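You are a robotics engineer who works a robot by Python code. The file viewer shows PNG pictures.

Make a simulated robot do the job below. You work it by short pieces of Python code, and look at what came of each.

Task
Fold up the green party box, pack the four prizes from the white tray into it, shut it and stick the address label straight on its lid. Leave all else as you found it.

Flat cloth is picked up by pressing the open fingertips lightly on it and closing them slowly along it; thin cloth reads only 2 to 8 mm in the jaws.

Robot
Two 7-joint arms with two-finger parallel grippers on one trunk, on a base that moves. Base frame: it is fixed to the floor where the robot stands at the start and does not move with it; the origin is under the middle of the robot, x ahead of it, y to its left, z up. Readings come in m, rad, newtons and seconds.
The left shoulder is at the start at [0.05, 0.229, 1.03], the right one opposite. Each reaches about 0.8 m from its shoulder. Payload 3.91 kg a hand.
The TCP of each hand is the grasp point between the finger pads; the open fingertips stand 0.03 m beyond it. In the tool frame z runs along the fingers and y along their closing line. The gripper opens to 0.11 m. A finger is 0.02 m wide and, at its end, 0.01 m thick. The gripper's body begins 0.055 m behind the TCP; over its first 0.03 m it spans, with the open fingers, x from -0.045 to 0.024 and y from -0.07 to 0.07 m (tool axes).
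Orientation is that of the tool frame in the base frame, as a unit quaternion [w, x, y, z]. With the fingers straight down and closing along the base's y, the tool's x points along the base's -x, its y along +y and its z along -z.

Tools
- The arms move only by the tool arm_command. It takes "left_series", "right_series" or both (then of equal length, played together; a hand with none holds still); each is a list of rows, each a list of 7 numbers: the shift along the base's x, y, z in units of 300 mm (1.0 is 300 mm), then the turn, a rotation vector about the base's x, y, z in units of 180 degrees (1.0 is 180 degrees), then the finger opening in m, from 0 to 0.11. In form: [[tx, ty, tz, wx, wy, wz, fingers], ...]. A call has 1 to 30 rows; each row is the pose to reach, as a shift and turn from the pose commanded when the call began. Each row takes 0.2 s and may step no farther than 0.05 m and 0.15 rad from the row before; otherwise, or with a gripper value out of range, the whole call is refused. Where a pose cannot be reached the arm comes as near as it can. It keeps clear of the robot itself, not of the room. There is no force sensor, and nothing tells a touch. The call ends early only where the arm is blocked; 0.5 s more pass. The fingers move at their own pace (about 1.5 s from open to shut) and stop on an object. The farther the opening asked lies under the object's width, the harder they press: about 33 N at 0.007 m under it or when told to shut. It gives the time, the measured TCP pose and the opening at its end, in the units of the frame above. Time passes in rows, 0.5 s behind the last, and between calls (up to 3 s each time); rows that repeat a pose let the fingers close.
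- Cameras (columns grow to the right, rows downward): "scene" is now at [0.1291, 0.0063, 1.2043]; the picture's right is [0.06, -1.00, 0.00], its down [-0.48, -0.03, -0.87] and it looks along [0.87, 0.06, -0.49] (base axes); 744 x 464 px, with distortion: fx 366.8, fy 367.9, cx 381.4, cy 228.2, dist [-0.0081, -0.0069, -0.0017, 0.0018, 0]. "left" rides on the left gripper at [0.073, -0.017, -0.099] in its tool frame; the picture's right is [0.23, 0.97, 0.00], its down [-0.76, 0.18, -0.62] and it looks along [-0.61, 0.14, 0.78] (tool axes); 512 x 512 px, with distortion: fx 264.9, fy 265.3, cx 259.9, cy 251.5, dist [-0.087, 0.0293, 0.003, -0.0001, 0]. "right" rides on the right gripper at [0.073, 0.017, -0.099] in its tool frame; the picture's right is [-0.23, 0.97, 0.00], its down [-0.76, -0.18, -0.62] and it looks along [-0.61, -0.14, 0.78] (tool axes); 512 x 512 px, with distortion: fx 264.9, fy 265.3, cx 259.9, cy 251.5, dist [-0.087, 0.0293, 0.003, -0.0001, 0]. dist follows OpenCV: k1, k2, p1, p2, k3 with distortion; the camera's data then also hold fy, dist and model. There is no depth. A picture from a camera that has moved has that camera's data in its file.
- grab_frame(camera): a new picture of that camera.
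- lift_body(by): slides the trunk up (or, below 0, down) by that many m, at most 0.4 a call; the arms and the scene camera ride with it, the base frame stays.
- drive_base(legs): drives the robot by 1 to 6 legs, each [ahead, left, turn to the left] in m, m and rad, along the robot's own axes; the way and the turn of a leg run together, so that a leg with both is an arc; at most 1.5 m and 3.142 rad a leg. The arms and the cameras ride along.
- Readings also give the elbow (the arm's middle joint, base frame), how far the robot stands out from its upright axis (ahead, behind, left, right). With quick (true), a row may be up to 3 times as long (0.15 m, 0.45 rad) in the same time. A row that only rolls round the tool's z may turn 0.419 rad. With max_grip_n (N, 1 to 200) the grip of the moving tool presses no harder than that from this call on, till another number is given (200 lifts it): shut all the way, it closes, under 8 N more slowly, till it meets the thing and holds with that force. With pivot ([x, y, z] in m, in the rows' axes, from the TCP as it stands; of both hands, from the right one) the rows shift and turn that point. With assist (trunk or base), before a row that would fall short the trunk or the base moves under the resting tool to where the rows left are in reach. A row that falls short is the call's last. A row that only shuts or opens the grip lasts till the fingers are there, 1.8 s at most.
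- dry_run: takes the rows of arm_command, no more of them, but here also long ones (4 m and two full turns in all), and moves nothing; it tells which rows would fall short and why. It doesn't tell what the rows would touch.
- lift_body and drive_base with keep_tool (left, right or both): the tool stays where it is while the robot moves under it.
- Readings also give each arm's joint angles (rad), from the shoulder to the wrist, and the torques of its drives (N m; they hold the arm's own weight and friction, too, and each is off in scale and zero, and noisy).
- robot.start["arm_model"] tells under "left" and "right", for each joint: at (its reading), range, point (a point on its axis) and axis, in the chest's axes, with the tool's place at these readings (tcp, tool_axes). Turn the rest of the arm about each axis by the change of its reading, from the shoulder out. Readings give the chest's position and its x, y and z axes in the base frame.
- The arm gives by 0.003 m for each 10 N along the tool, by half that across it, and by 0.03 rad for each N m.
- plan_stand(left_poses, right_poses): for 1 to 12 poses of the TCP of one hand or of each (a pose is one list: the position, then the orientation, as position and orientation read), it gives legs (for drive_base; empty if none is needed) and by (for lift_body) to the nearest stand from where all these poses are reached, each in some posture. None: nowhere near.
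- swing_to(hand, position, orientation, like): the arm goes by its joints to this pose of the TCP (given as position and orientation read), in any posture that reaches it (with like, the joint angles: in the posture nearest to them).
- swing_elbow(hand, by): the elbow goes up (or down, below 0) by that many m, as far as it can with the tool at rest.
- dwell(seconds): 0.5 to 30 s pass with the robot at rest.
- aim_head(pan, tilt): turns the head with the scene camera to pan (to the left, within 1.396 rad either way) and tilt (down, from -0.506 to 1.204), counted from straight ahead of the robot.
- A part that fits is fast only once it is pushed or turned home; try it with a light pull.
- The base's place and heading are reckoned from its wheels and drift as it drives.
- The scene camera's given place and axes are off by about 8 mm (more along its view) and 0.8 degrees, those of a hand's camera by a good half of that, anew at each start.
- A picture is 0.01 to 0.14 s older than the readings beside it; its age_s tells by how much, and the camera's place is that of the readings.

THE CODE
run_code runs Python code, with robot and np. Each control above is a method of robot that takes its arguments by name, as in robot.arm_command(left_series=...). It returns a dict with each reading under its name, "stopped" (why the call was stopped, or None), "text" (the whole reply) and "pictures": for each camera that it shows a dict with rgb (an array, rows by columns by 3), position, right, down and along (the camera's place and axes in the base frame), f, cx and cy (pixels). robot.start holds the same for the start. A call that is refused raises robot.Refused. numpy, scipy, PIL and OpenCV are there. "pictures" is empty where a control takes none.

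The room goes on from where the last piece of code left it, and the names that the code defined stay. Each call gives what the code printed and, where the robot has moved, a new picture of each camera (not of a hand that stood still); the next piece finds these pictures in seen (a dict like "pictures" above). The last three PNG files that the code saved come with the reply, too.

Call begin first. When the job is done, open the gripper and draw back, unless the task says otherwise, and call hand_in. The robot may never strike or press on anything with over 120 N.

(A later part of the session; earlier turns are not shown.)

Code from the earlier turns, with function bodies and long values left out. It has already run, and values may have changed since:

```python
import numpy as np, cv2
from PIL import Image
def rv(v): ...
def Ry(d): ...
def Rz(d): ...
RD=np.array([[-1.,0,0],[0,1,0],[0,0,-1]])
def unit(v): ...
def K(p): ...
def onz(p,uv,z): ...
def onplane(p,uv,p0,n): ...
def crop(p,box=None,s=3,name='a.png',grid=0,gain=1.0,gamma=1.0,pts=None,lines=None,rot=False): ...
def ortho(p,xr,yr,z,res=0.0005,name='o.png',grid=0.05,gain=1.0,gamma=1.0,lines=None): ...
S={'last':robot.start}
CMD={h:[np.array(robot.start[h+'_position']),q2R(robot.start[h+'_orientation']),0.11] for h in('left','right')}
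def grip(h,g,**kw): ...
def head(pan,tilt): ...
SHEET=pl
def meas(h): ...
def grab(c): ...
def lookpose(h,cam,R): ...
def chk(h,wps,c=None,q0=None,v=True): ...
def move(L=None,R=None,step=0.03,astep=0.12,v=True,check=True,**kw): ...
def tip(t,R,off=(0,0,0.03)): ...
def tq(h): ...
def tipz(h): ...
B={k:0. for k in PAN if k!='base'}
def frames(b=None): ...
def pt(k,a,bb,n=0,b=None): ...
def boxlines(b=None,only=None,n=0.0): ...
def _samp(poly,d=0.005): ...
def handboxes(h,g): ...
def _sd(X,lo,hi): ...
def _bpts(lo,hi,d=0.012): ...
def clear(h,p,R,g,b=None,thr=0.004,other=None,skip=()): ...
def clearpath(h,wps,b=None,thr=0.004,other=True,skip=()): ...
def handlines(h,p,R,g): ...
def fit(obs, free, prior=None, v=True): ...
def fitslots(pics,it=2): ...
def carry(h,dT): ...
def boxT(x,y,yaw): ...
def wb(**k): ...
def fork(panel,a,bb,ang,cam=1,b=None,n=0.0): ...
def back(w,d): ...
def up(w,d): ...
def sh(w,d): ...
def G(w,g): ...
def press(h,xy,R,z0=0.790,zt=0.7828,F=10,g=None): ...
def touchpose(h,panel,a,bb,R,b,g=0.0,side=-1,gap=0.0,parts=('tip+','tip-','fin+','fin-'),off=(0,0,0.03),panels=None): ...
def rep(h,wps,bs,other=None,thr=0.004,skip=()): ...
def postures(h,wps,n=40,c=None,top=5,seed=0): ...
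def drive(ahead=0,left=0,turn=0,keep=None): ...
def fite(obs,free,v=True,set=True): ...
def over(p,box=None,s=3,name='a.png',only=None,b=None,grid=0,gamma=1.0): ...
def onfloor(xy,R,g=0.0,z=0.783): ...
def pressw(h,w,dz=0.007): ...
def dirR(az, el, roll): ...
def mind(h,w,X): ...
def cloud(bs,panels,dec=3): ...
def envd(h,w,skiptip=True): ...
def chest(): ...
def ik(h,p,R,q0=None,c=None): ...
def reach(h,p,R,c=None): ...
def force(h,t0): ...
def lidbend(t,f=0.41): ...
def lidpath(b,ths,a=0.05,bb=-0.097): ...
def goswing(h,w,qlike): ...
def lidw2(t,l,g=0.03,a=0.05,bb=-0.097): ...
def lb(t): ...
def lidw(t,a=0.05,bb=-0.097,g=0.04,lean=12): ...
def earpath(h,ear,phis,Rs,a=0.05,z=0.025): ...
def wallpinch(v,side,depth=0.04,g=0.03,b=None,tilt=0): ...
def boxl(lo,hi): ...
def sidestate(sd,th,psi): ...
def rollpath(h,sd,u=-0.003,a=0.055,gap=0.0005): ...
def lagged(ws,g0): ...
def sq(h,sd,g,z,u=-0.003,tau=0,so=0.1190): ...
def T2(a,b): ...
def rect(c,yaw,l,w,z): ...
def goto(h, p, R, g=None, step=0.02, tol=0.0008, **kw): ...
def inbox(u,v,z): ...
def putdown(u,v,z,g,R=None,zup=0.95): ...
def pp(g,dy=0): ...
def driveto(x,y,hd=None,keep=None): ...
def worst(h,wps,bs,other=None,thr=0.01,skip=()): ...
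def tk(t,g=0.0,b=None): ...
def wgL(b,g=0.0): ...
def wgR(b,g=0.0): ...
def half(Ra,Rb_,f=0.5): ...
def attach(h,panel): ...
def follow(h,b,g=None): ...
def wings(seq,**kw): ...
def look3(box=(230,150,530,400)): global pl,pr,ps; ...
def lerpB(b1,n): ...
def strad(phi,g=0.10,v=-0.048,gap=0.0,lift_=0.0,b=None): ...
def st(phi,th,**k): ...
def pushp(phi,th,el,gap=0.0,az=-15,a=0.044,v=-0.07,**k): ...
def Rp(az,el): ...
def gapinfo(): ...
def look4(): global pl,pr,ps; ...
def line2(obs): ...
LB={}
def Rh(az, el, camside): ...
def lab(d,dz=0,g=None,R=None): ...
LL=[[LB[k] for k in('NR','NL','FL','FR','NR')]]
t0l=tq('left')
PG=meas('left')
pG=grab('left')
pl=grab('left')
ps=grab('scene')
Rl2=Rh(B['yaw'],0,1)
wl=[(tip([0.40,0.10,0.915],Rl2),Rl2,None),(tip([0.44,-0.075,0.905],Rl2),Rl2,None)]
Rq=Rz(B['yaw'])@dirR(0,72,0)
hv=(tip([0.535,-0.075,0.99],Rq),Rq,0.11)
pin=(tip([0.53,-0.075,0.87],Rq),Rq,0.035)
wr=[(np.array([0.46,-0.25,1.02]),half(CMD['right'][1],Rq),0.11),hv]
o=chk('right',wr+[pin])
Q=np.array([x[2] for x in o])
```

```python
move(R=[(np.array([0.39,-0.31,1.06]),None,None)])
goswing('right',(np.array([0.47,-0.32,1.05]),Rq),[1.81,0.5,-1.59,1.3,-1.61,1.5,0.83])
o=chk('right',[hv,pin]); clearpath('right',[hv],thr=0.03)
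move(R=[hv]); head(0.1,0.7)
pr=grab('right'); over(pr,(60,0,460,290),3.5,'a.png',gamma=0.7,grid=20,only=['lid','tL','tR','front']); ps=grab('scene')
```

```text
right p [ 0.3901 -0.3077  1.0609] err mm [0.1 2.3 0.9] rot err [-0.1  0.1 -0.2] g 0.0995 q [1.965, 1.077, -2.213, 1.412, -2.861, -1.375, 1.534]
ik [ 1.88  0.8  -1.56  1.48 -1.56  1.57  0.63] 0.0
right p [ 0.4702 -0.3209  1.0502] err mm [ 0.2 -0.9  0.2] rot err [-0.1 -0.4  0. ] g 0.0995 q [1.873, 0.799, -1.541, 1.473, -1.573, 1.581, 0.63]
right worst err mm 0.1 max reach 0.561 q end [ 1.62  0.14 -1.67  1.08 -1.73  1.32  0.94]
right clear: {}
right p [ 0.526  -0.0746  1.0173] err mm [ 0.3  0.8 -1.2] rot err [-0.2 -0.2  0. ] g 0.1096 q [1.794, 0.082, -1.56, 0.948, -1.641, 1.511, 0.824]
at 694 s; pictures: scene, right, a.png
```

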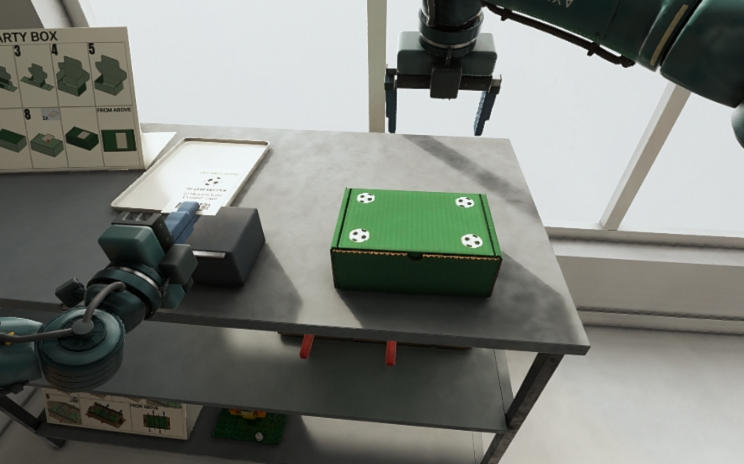

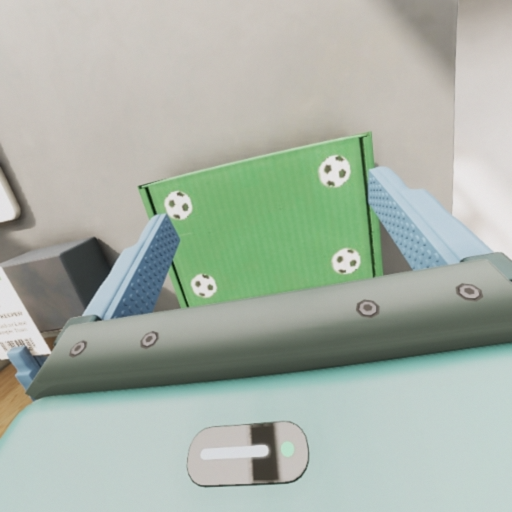

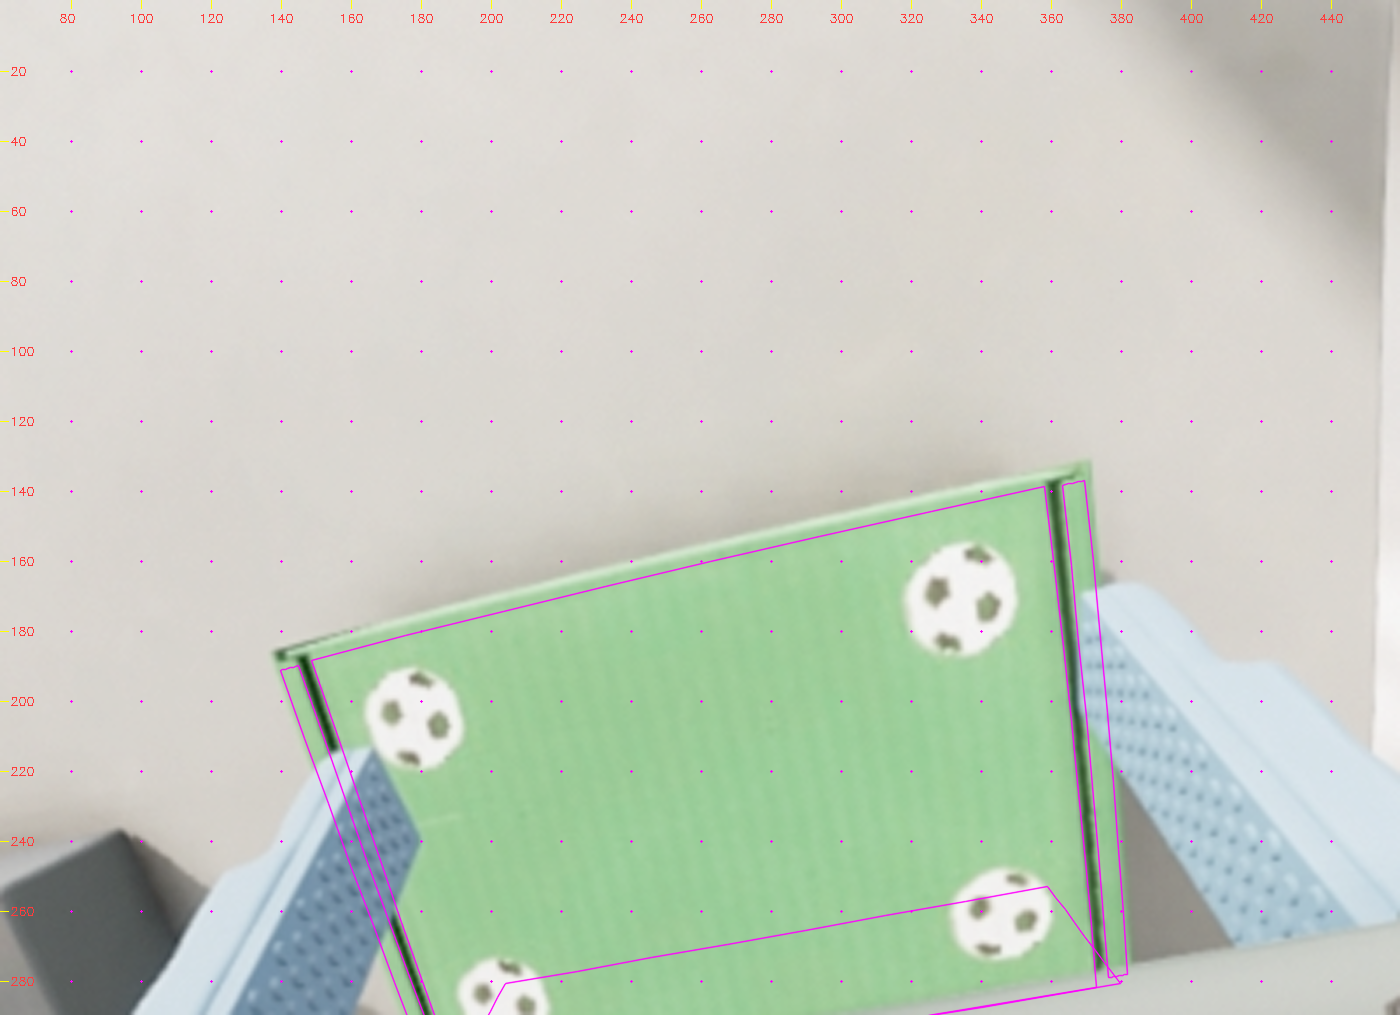

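```python
move(R=[(tip([0.475,-0.07,0.99],Rq),Rq,0.11)])
pr=grab('right'); crop(pr,(110,50,410,280),5,'a.png',gamma=0.8,grid=20); ps=grab('scene'); crop(ps,(320,170,520,310),7,'b.png',gamma=0.7,grid=10)
ortho(pr,(0.39,0.58),(-0.19,0.08),0.867,0.0002,'c.png',0.02,gamma=0.8)
```

```text
right p [ 0.4671 -0.0696  1.0191] err mm [1.4 0.7 0.6] rot err [-0.1 -0.2  0. ] g 0.1096 q [1.817, 0.211, -1.55, 1.312, -1.635, 1.548, 1.058]
at 695 s; pictures: scene, right, a.png, b.png, c.png
```

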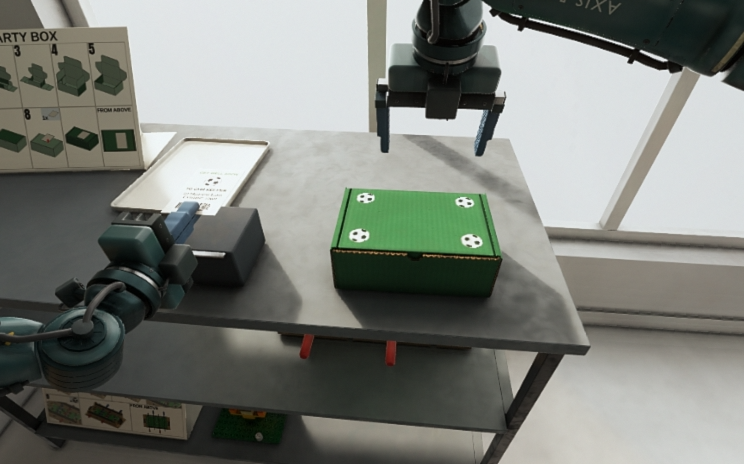

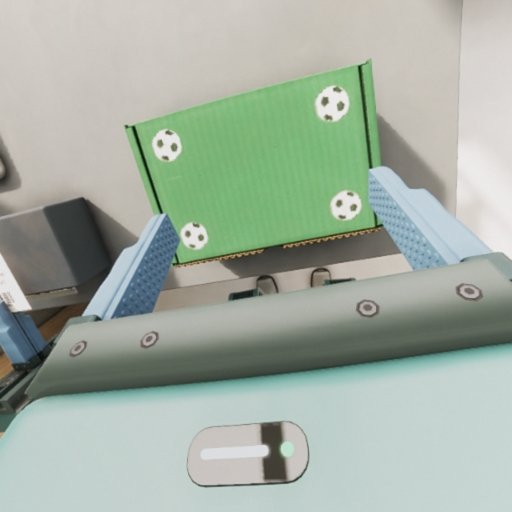

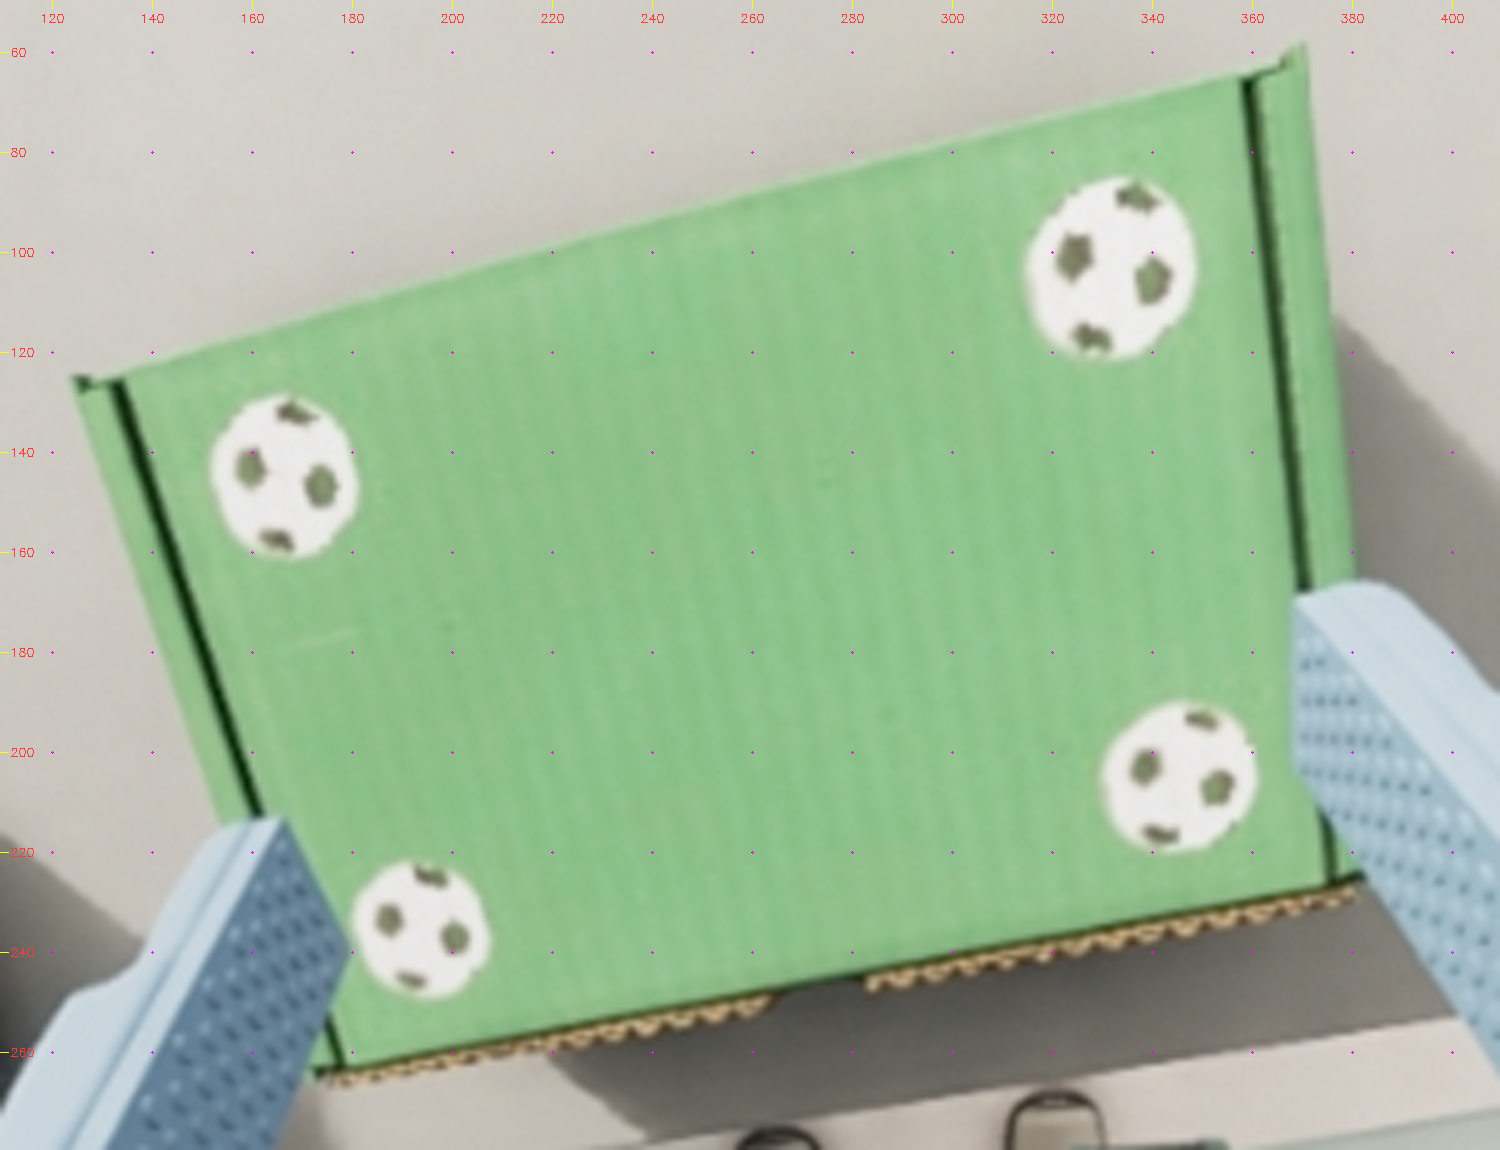

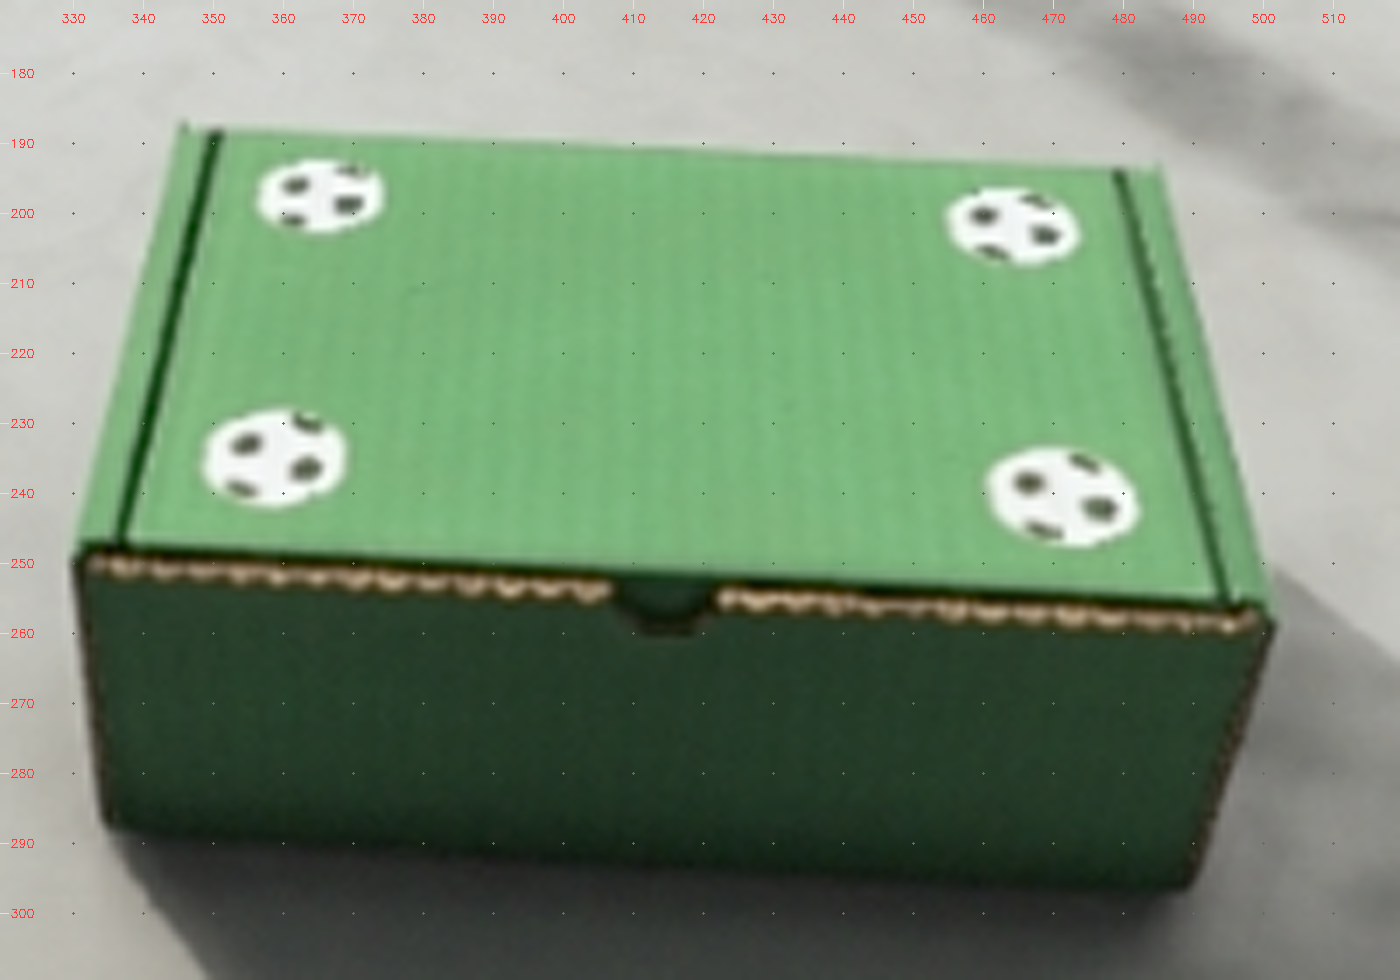

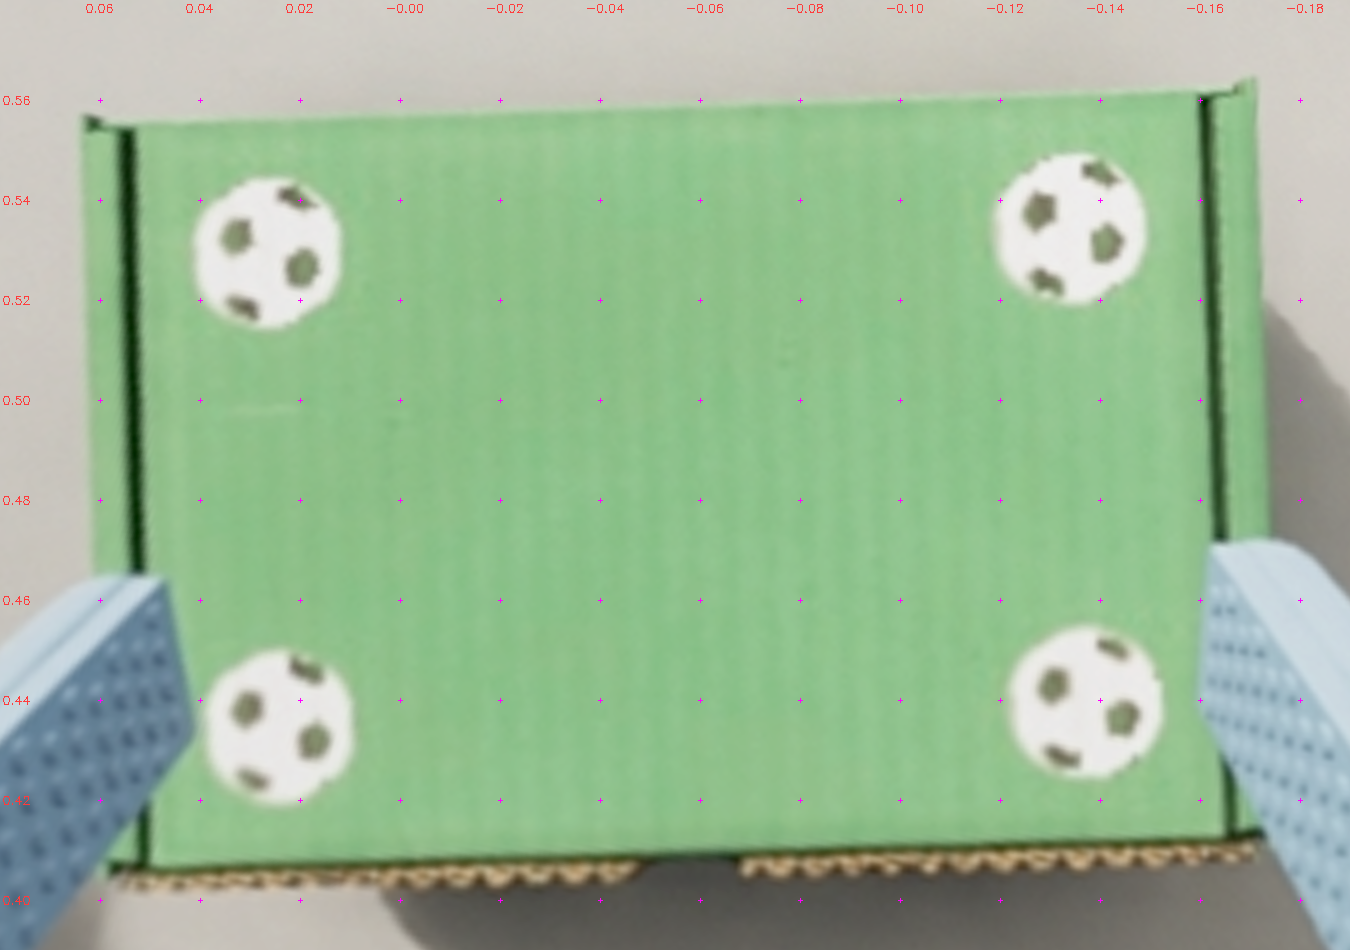

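```python
und=lambda P:cv2.undistortPoints((np.array(P,float)/3).reshape(-1,1,2),K(SHEET),np.array(SHEET['dist'],float)).reshape(-1,2)
Hm=cv2.getPerspectiveTransform(und([(489,209),(741,237),(727,413),(497,383)]).astype(np.float32),np.float32([(-.078,-.1185),(-.078,.1185),(.078,.1185),(.078,-.1185)]))
q=cv2.perspectiveTransform(und([(551,239),(631,246),(627,378),(553,369)]).reshape(-1,1,2),Hm).reshape(-1,2); print(q.round(4),q.mean(0).round(4))
B.update(x=0.4845,y=-0.0555,yaw=1.75,back=90.5,lid=89,z=0.783); ZL=0.8675
LC=np.array([LB[k] for k in('NR','NL','FL','FR')]); LC[:,2]=PG[0][2]; LH=(LC-PG[0])@PG[1]   # corners in the tool frame
def labnow(): p,R=meas('left'); return p+LH@R.T
dloc=unit(LH[2]+LH[3]-LH[0]-LH[1]); yawoff=np.degrees(np.arctan2(dloc[0],dloc[2])); print('label yaw in hand',yawoff)
farloc=(LH[2]+LH[3])/2; VL=float(np.round(q.mean(0)[1],3))
def place(dz,tilt,du=0,dv=0,dyaw=0):
    R=Rz(B['yaw']+dyaw)@Ry(tilt)@Rz(-yawoff)@Rh(0,0,1); f=np.array([0.4845,-0.0555,ZL+dz])+Rz(B['yaw'])@np.array([0.0567+du,VL+dv,0]); return (f-R@farloc,R,0.0)
wl=[(tip([0.40,0.10,0.92],Rl2),Rl2,None),place(0.04,3),place(0.012,10)]
o=chk('left',wl); clearpath('left',wl+[place(0,10)],thr=0.02)
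move(L=wl,step=0.025)
def lablook(s=5):
    global pr,ps,pl
    L_=labnow(); L_=[list(L_)+[L_[0]]]; pr=grab('right'); ps=grab('scene'); pl=grab('left')
    tgt=rect(np.array([0.4845,-0.0555,0])+Rz(B['yaw'])@np.array([0,VL,0]),B['yaw'],0.1134,0.0755,ZL)
    crop(pr,(110,50,410,280),s,'a.png',gamma=1.0,grid=20,lines=L_); crop(ps,(320,170,520,310),6,'b.png',lines=L_)
    crop(pl,(160,40,360,290),4,'c.png',gamma=0.6,lines=L_)
lablook()
```

```text
[[-0.0584 -0.059 ]
 [-0.0599  0.0175]
 [ 0.0576  0.0169]
 [ 0.0578 -0.0589]] [-0.0007 -0.0209]
label yaw in hand 0.13858589684554584
left worst err mm 0.0 max reach 0.402 q end [ 1.21  0.19 -1.7   1.84 -0.2  -1.71  0.12]
left clear: {'fin-:front': (7.4, 1.0), 'tip-:lid': (6.9, 1.0), 'fin-:lid': (4.6, 1.0), 'fin-:tuck': (6.3, 1.0), 'tip-:front': (17.4, 1.0), 'tip+:lid': (16.7, 1.0), 'tip-:tuck': (15.3, 1.0)}
left p [ 0.4168 -0.0778  0.9021] err mm [0.5 0.2 0.2] rot err [-0.3 -0.   0.1] g 0.0 q [1.199, 0.192, -1.693, 1.841, -0.216, -1.71, 0.112]
at 699 s; pictures: scene, left, a.png, b.png, c.png
```

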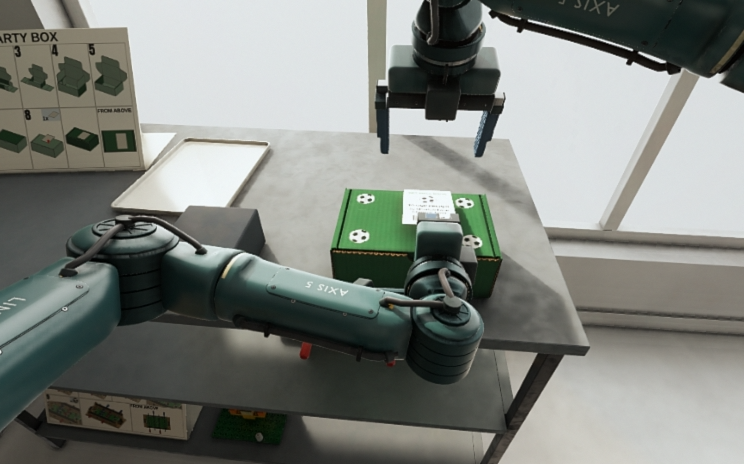

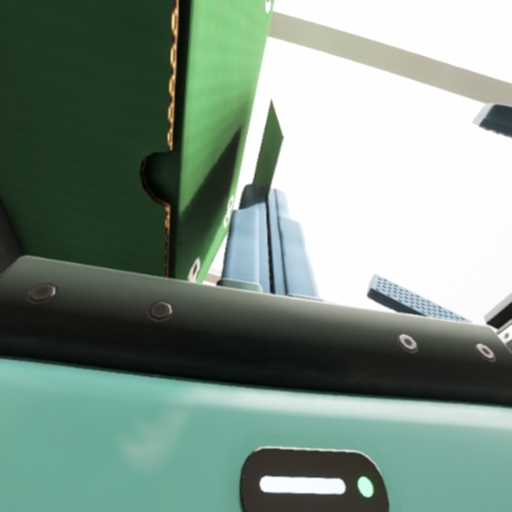

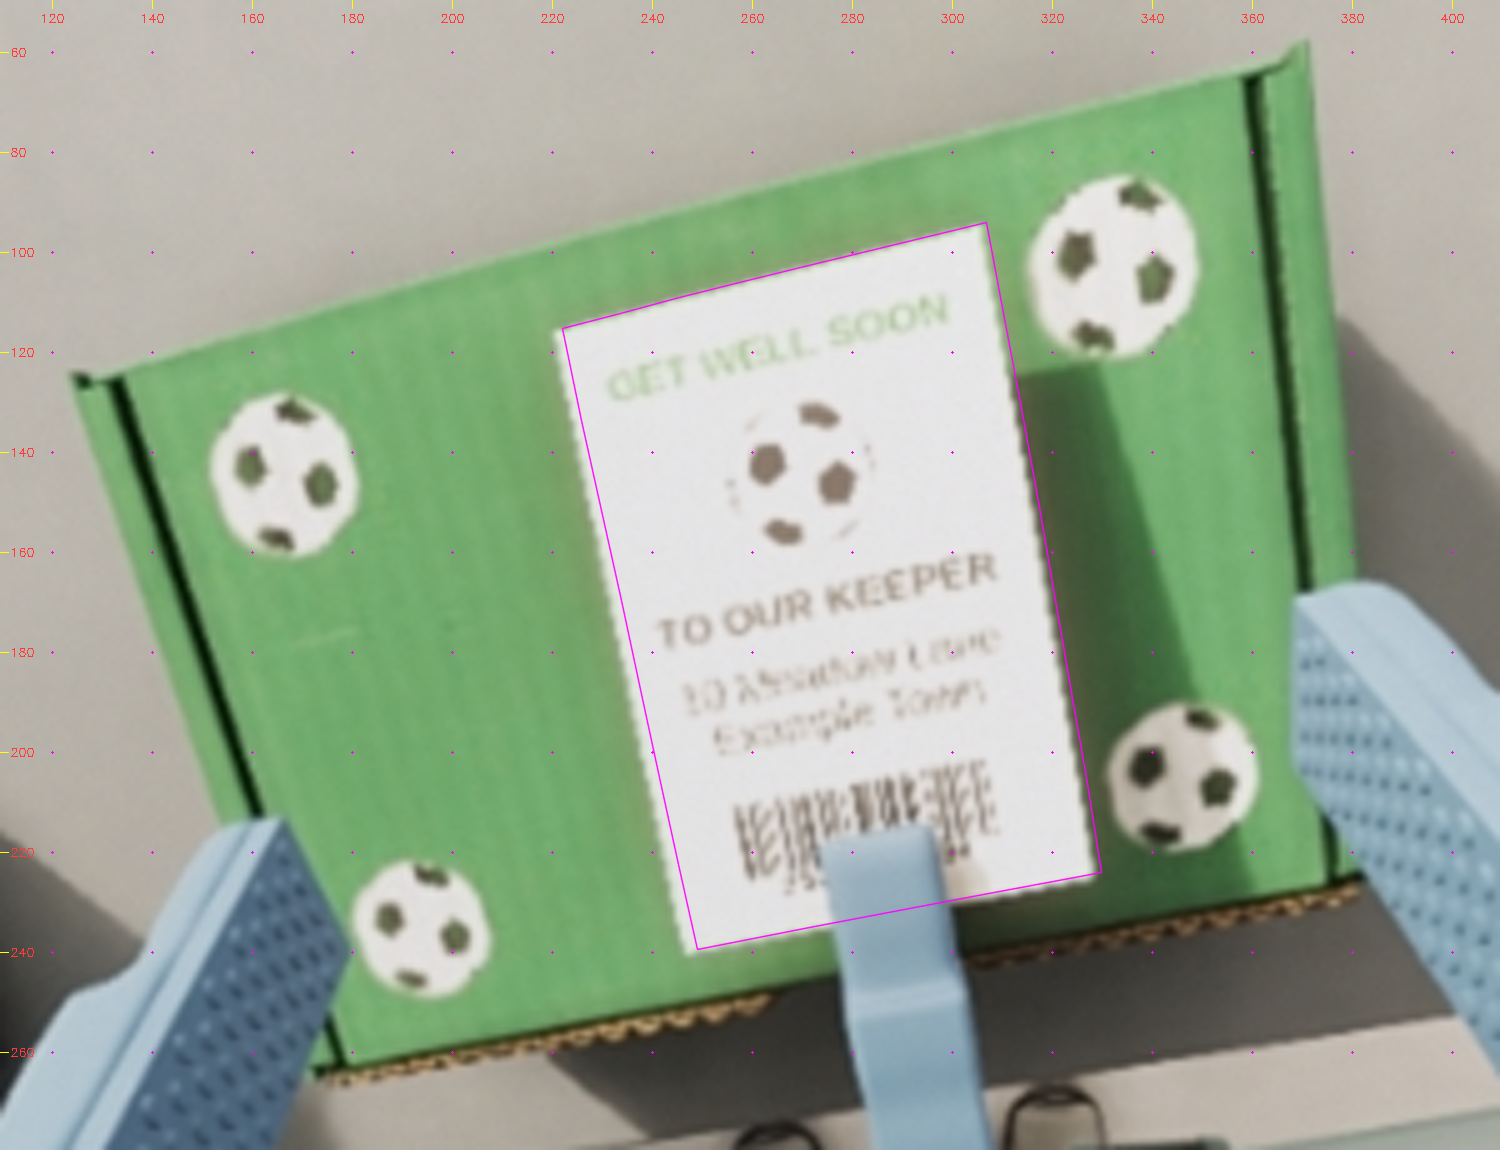

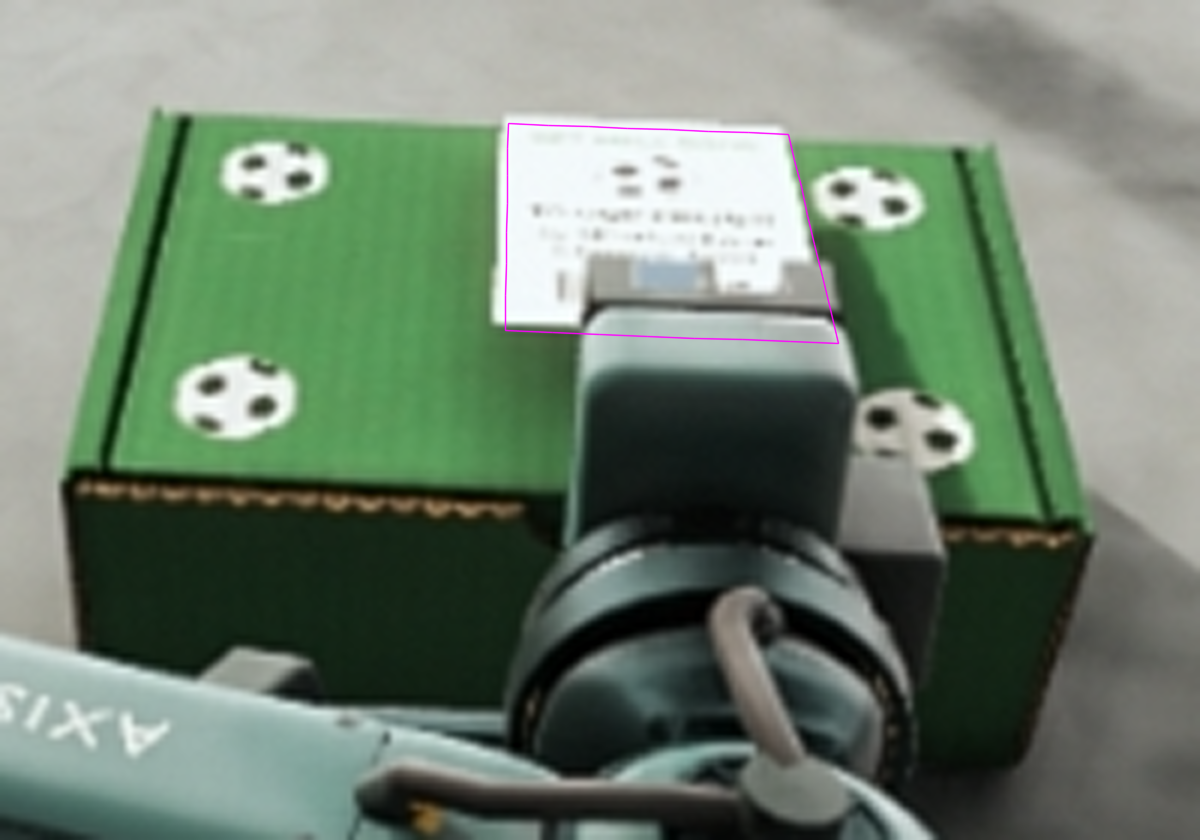

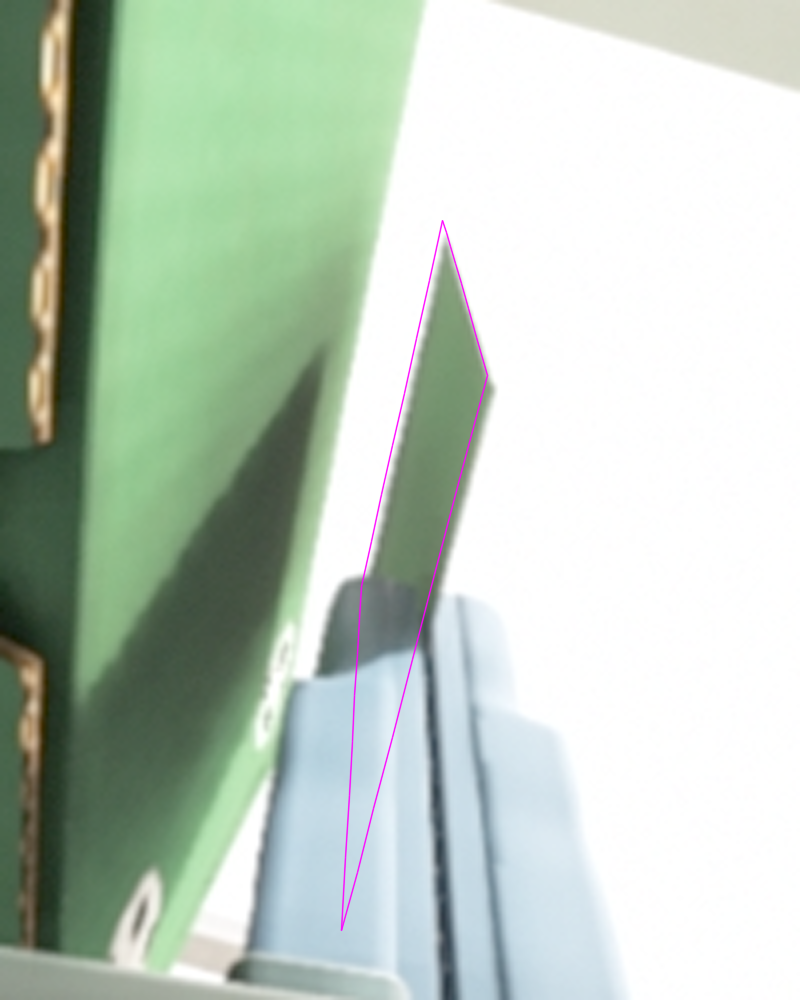

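```python
kw=dict(dv=-0.0012,dyaw=0.3)
goto('left',*place(0.001,10,**kw),step=0.004); print(labnow().round(4))
lablook(); crop(pl,(220,70,320,220),7,'c.png',gamma=0.6);
```

```text
left tip [ 0.4461 -0.08    0.8851] err [ 0.3 -1.  -0.6] g 0.0
[[ 0.4317 -0.1186  0.888 ]
 [ 0.4294 -0.0434  0.8876]
 [ 0.5411 -0.0396  0.8677]
 [ 0.5431 -0.1152  0.8682]]
at 701 s; pictures: scene, left, a.png, b.png, c.png
```

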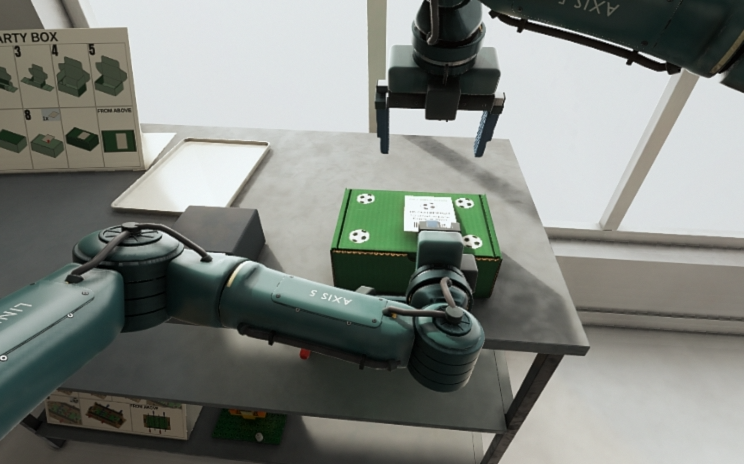

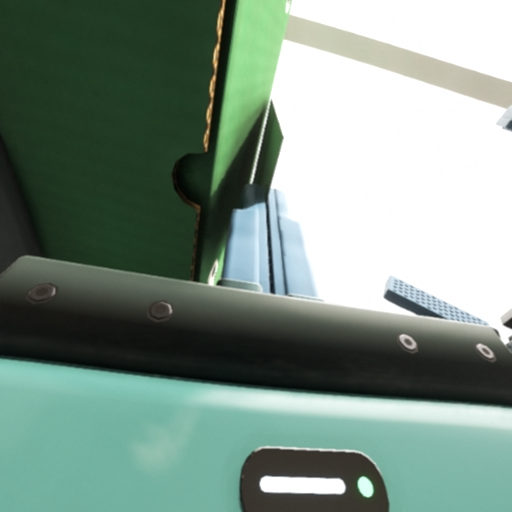

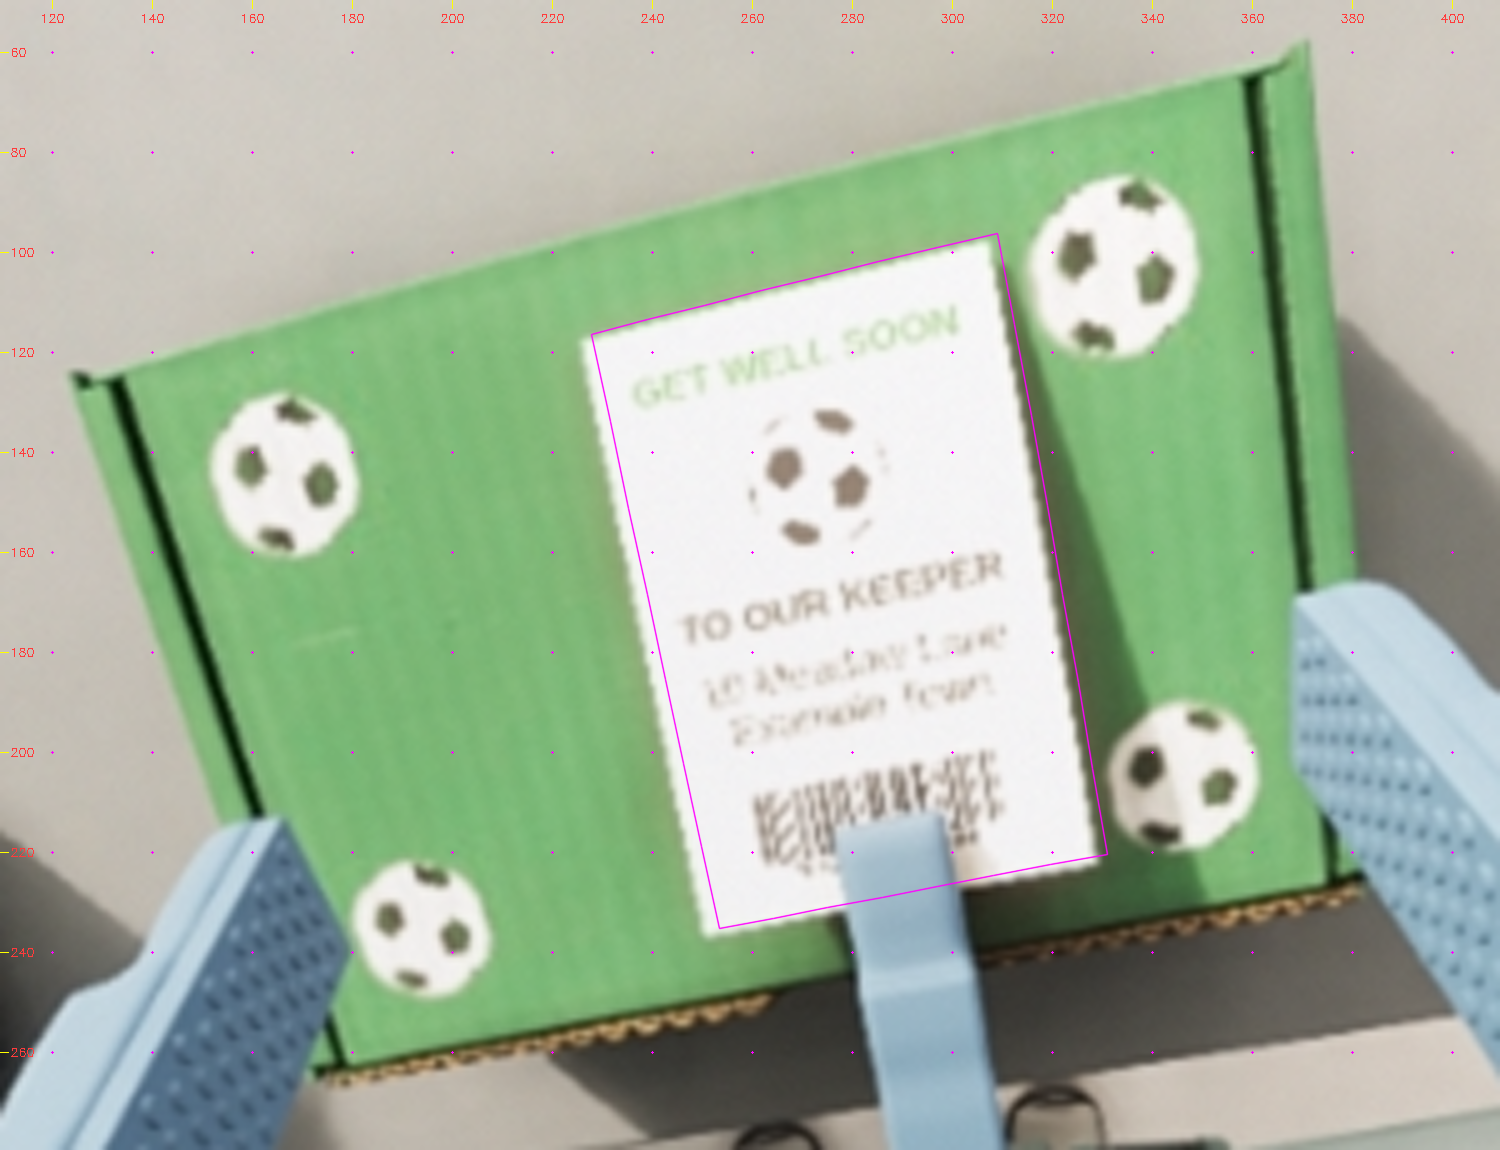

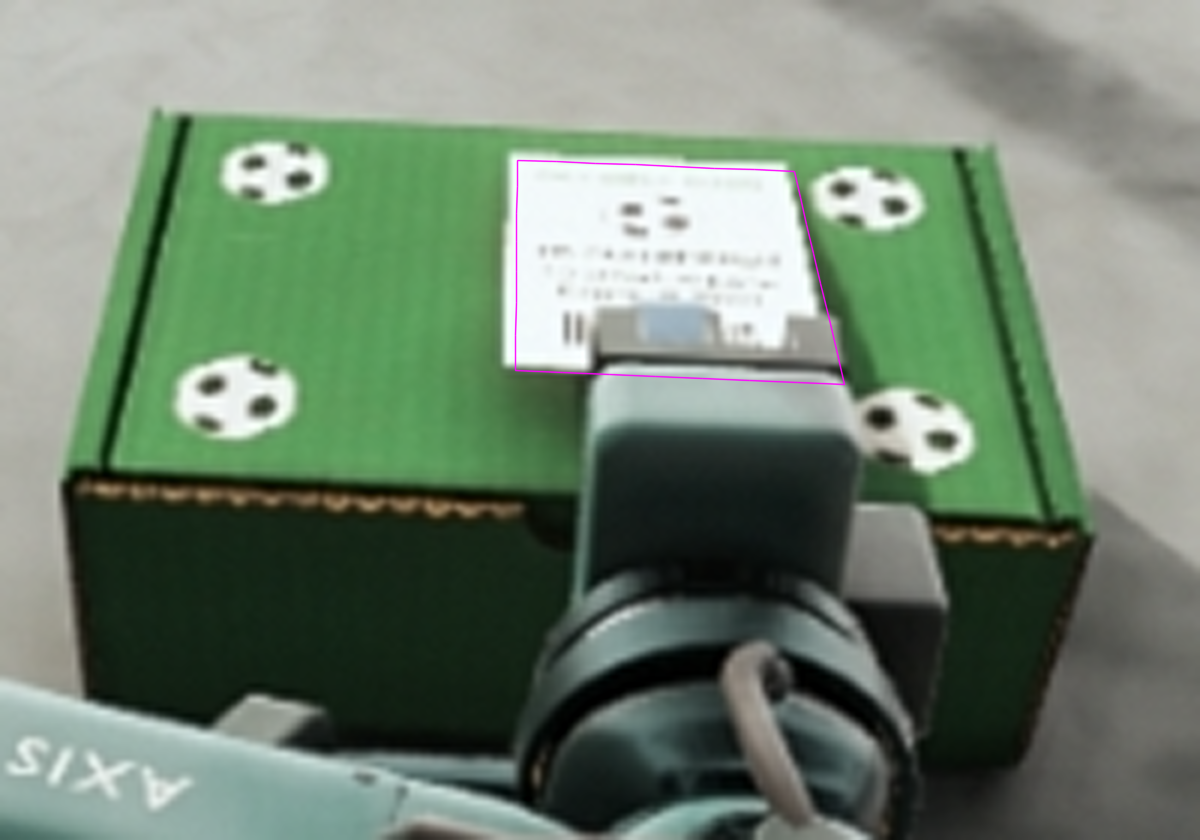

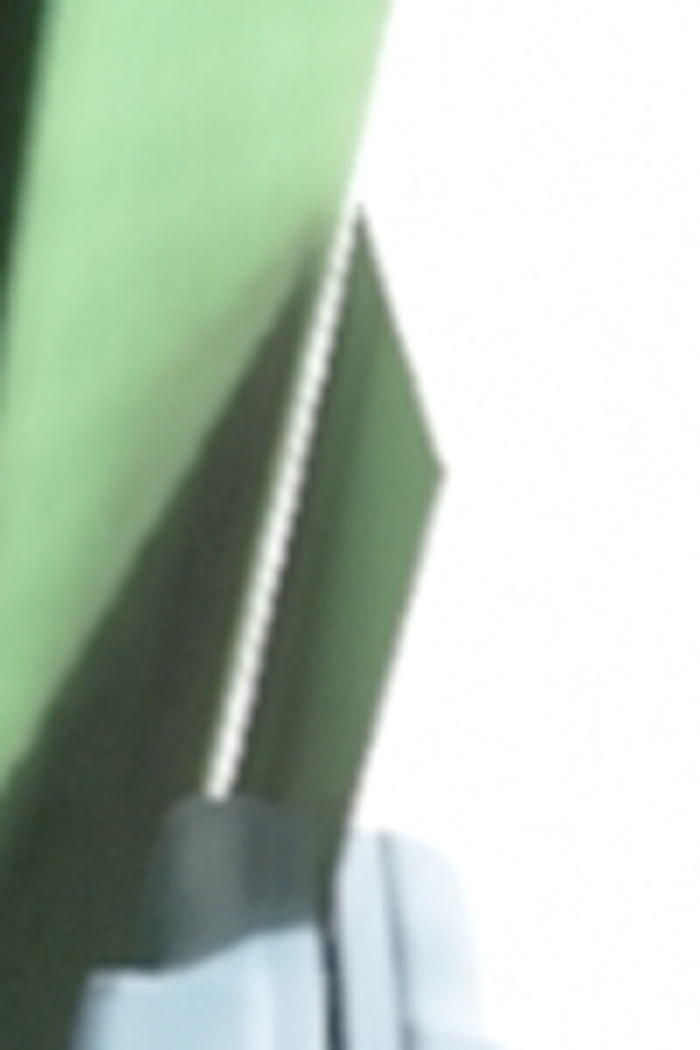

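```python
L_=labnow()+[0,0,0.002]; n_=unit(np.cross(L_[2]-L_[0],L_[1]-L_[3]))
C=onplane(pr,[(329.3,222),(250,237),(226,117.3),(307.5,97)],L_[0],n_)
ang=lambda d:np.degrees(np.arctan2(d[1],d[0]))
print('label yaw',ang(C[3]-C[0]),ang(C[2]-C[1]),ang(C[1]-C[0])-90,ang(C[2]-C[3])-90, 'centre',C.mean(0))
E=onz(pr,[(133.3,126),(177.5,262.5),(359.5,65),(376,225.5)],0.867); print('lid yaw',ang(E[0]-E[1]),ang(E[2]-E[3]),ang(E[0]-E[2])-90,ang(E[1]-E[3])-90,'centre',E.mean(0))
R_=CMD['left'][1]; t_=CMD['left'][0]+R_[:,2]*0.03
R2=rv(Rz(B['yaw'])[:,1]*np.radians(1.3))@R_
move(L=[(tip(t_-[0,0,0.0005],R2),R2,0.0)],step=0.002); print(labnow().round(4))
pl=grab('left'); crop(pl,(220,70,320,220),6,'c.png',gamma=0.6);
```

```text
label yaw 1.5723329099548997 0.9837274709110009 1.6294018213048957 1.6198238899312827 centre [ 0.4856 -0.0771  0.88  ]
lid yaw 0.8883355574038342 1.9927136256495583 1.866856395434283 1.6584223472917472 centre [ 0.4831 -0.0559  0.867 ]
left p [ 0.4167 -0.0809  0.8904] err mm [ 0.6 -0.9  0.8] rot err [ 0.   0.1 -0.1] g 0.0 q [1.178, 0.183, -1.693, 1.82, -0.209, -1.702, 0.113]
[[ 0.4318 -0.1185  0.8876]
 [ 0.4294 -0.0434  0.8876]
 [ 0.5406 -0.0395  0.8649]
 [ 0.5427 -0.115   0.865 ]]
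at 701 s; pictures: scene, c.png
```

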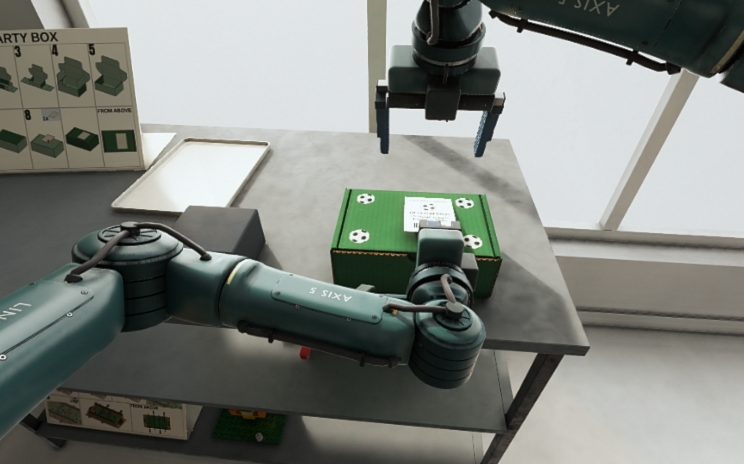

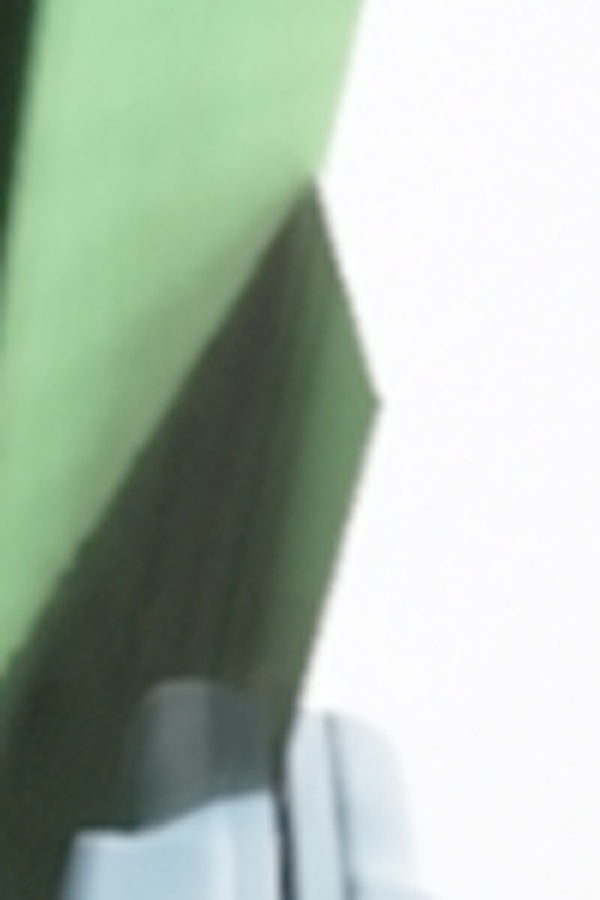

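```python
pinp=lambda z,x=0.538,g=0.03:(tip([x,-0.0762,z],Rq),Rq,g)
print(clear('right',*pinp(0.872),thr=0.01,other=tuple(CMD['left'])))
move(R=[pinp(0.93),pinp(0.885)],step=0.02,v=False); goto('right',*pinp(0.877),step=0.004); t0r=tq('right')
off=CMD['right'][0]-pinp(0.877)[0]
for z in (0.873,0.871,0.8695):
    move(R=[sh(pinp(z),off)],step=0.002,v=False); print(z,tipz('right').round(4),force('right',t0r).round(1))
pr=grab('right'); pl=grab('left'); crop(pl,(200,40,400,240),4,'c.png',gamma=0.6);
```

```text
{'tip+:lid': 2.1, 'tip-:lid': 2.1}
right tip [ 0.5382 -0.077   0.8757] err [ 0.3 -0.8 -1.2] g 0.0307
0.873 [ 0.5373 -0.0758  0.8728] [-0.2 -0.   3.3]
0.871 [ 0.5374 -0.0759  0.8726] [-1.  -0.5  7.1]
0.8695 [ 0.5379 -0.0757  0.8726] [-1.9 -1.2  8.4]
at 707 s; pictures: scene, right, c.png
```

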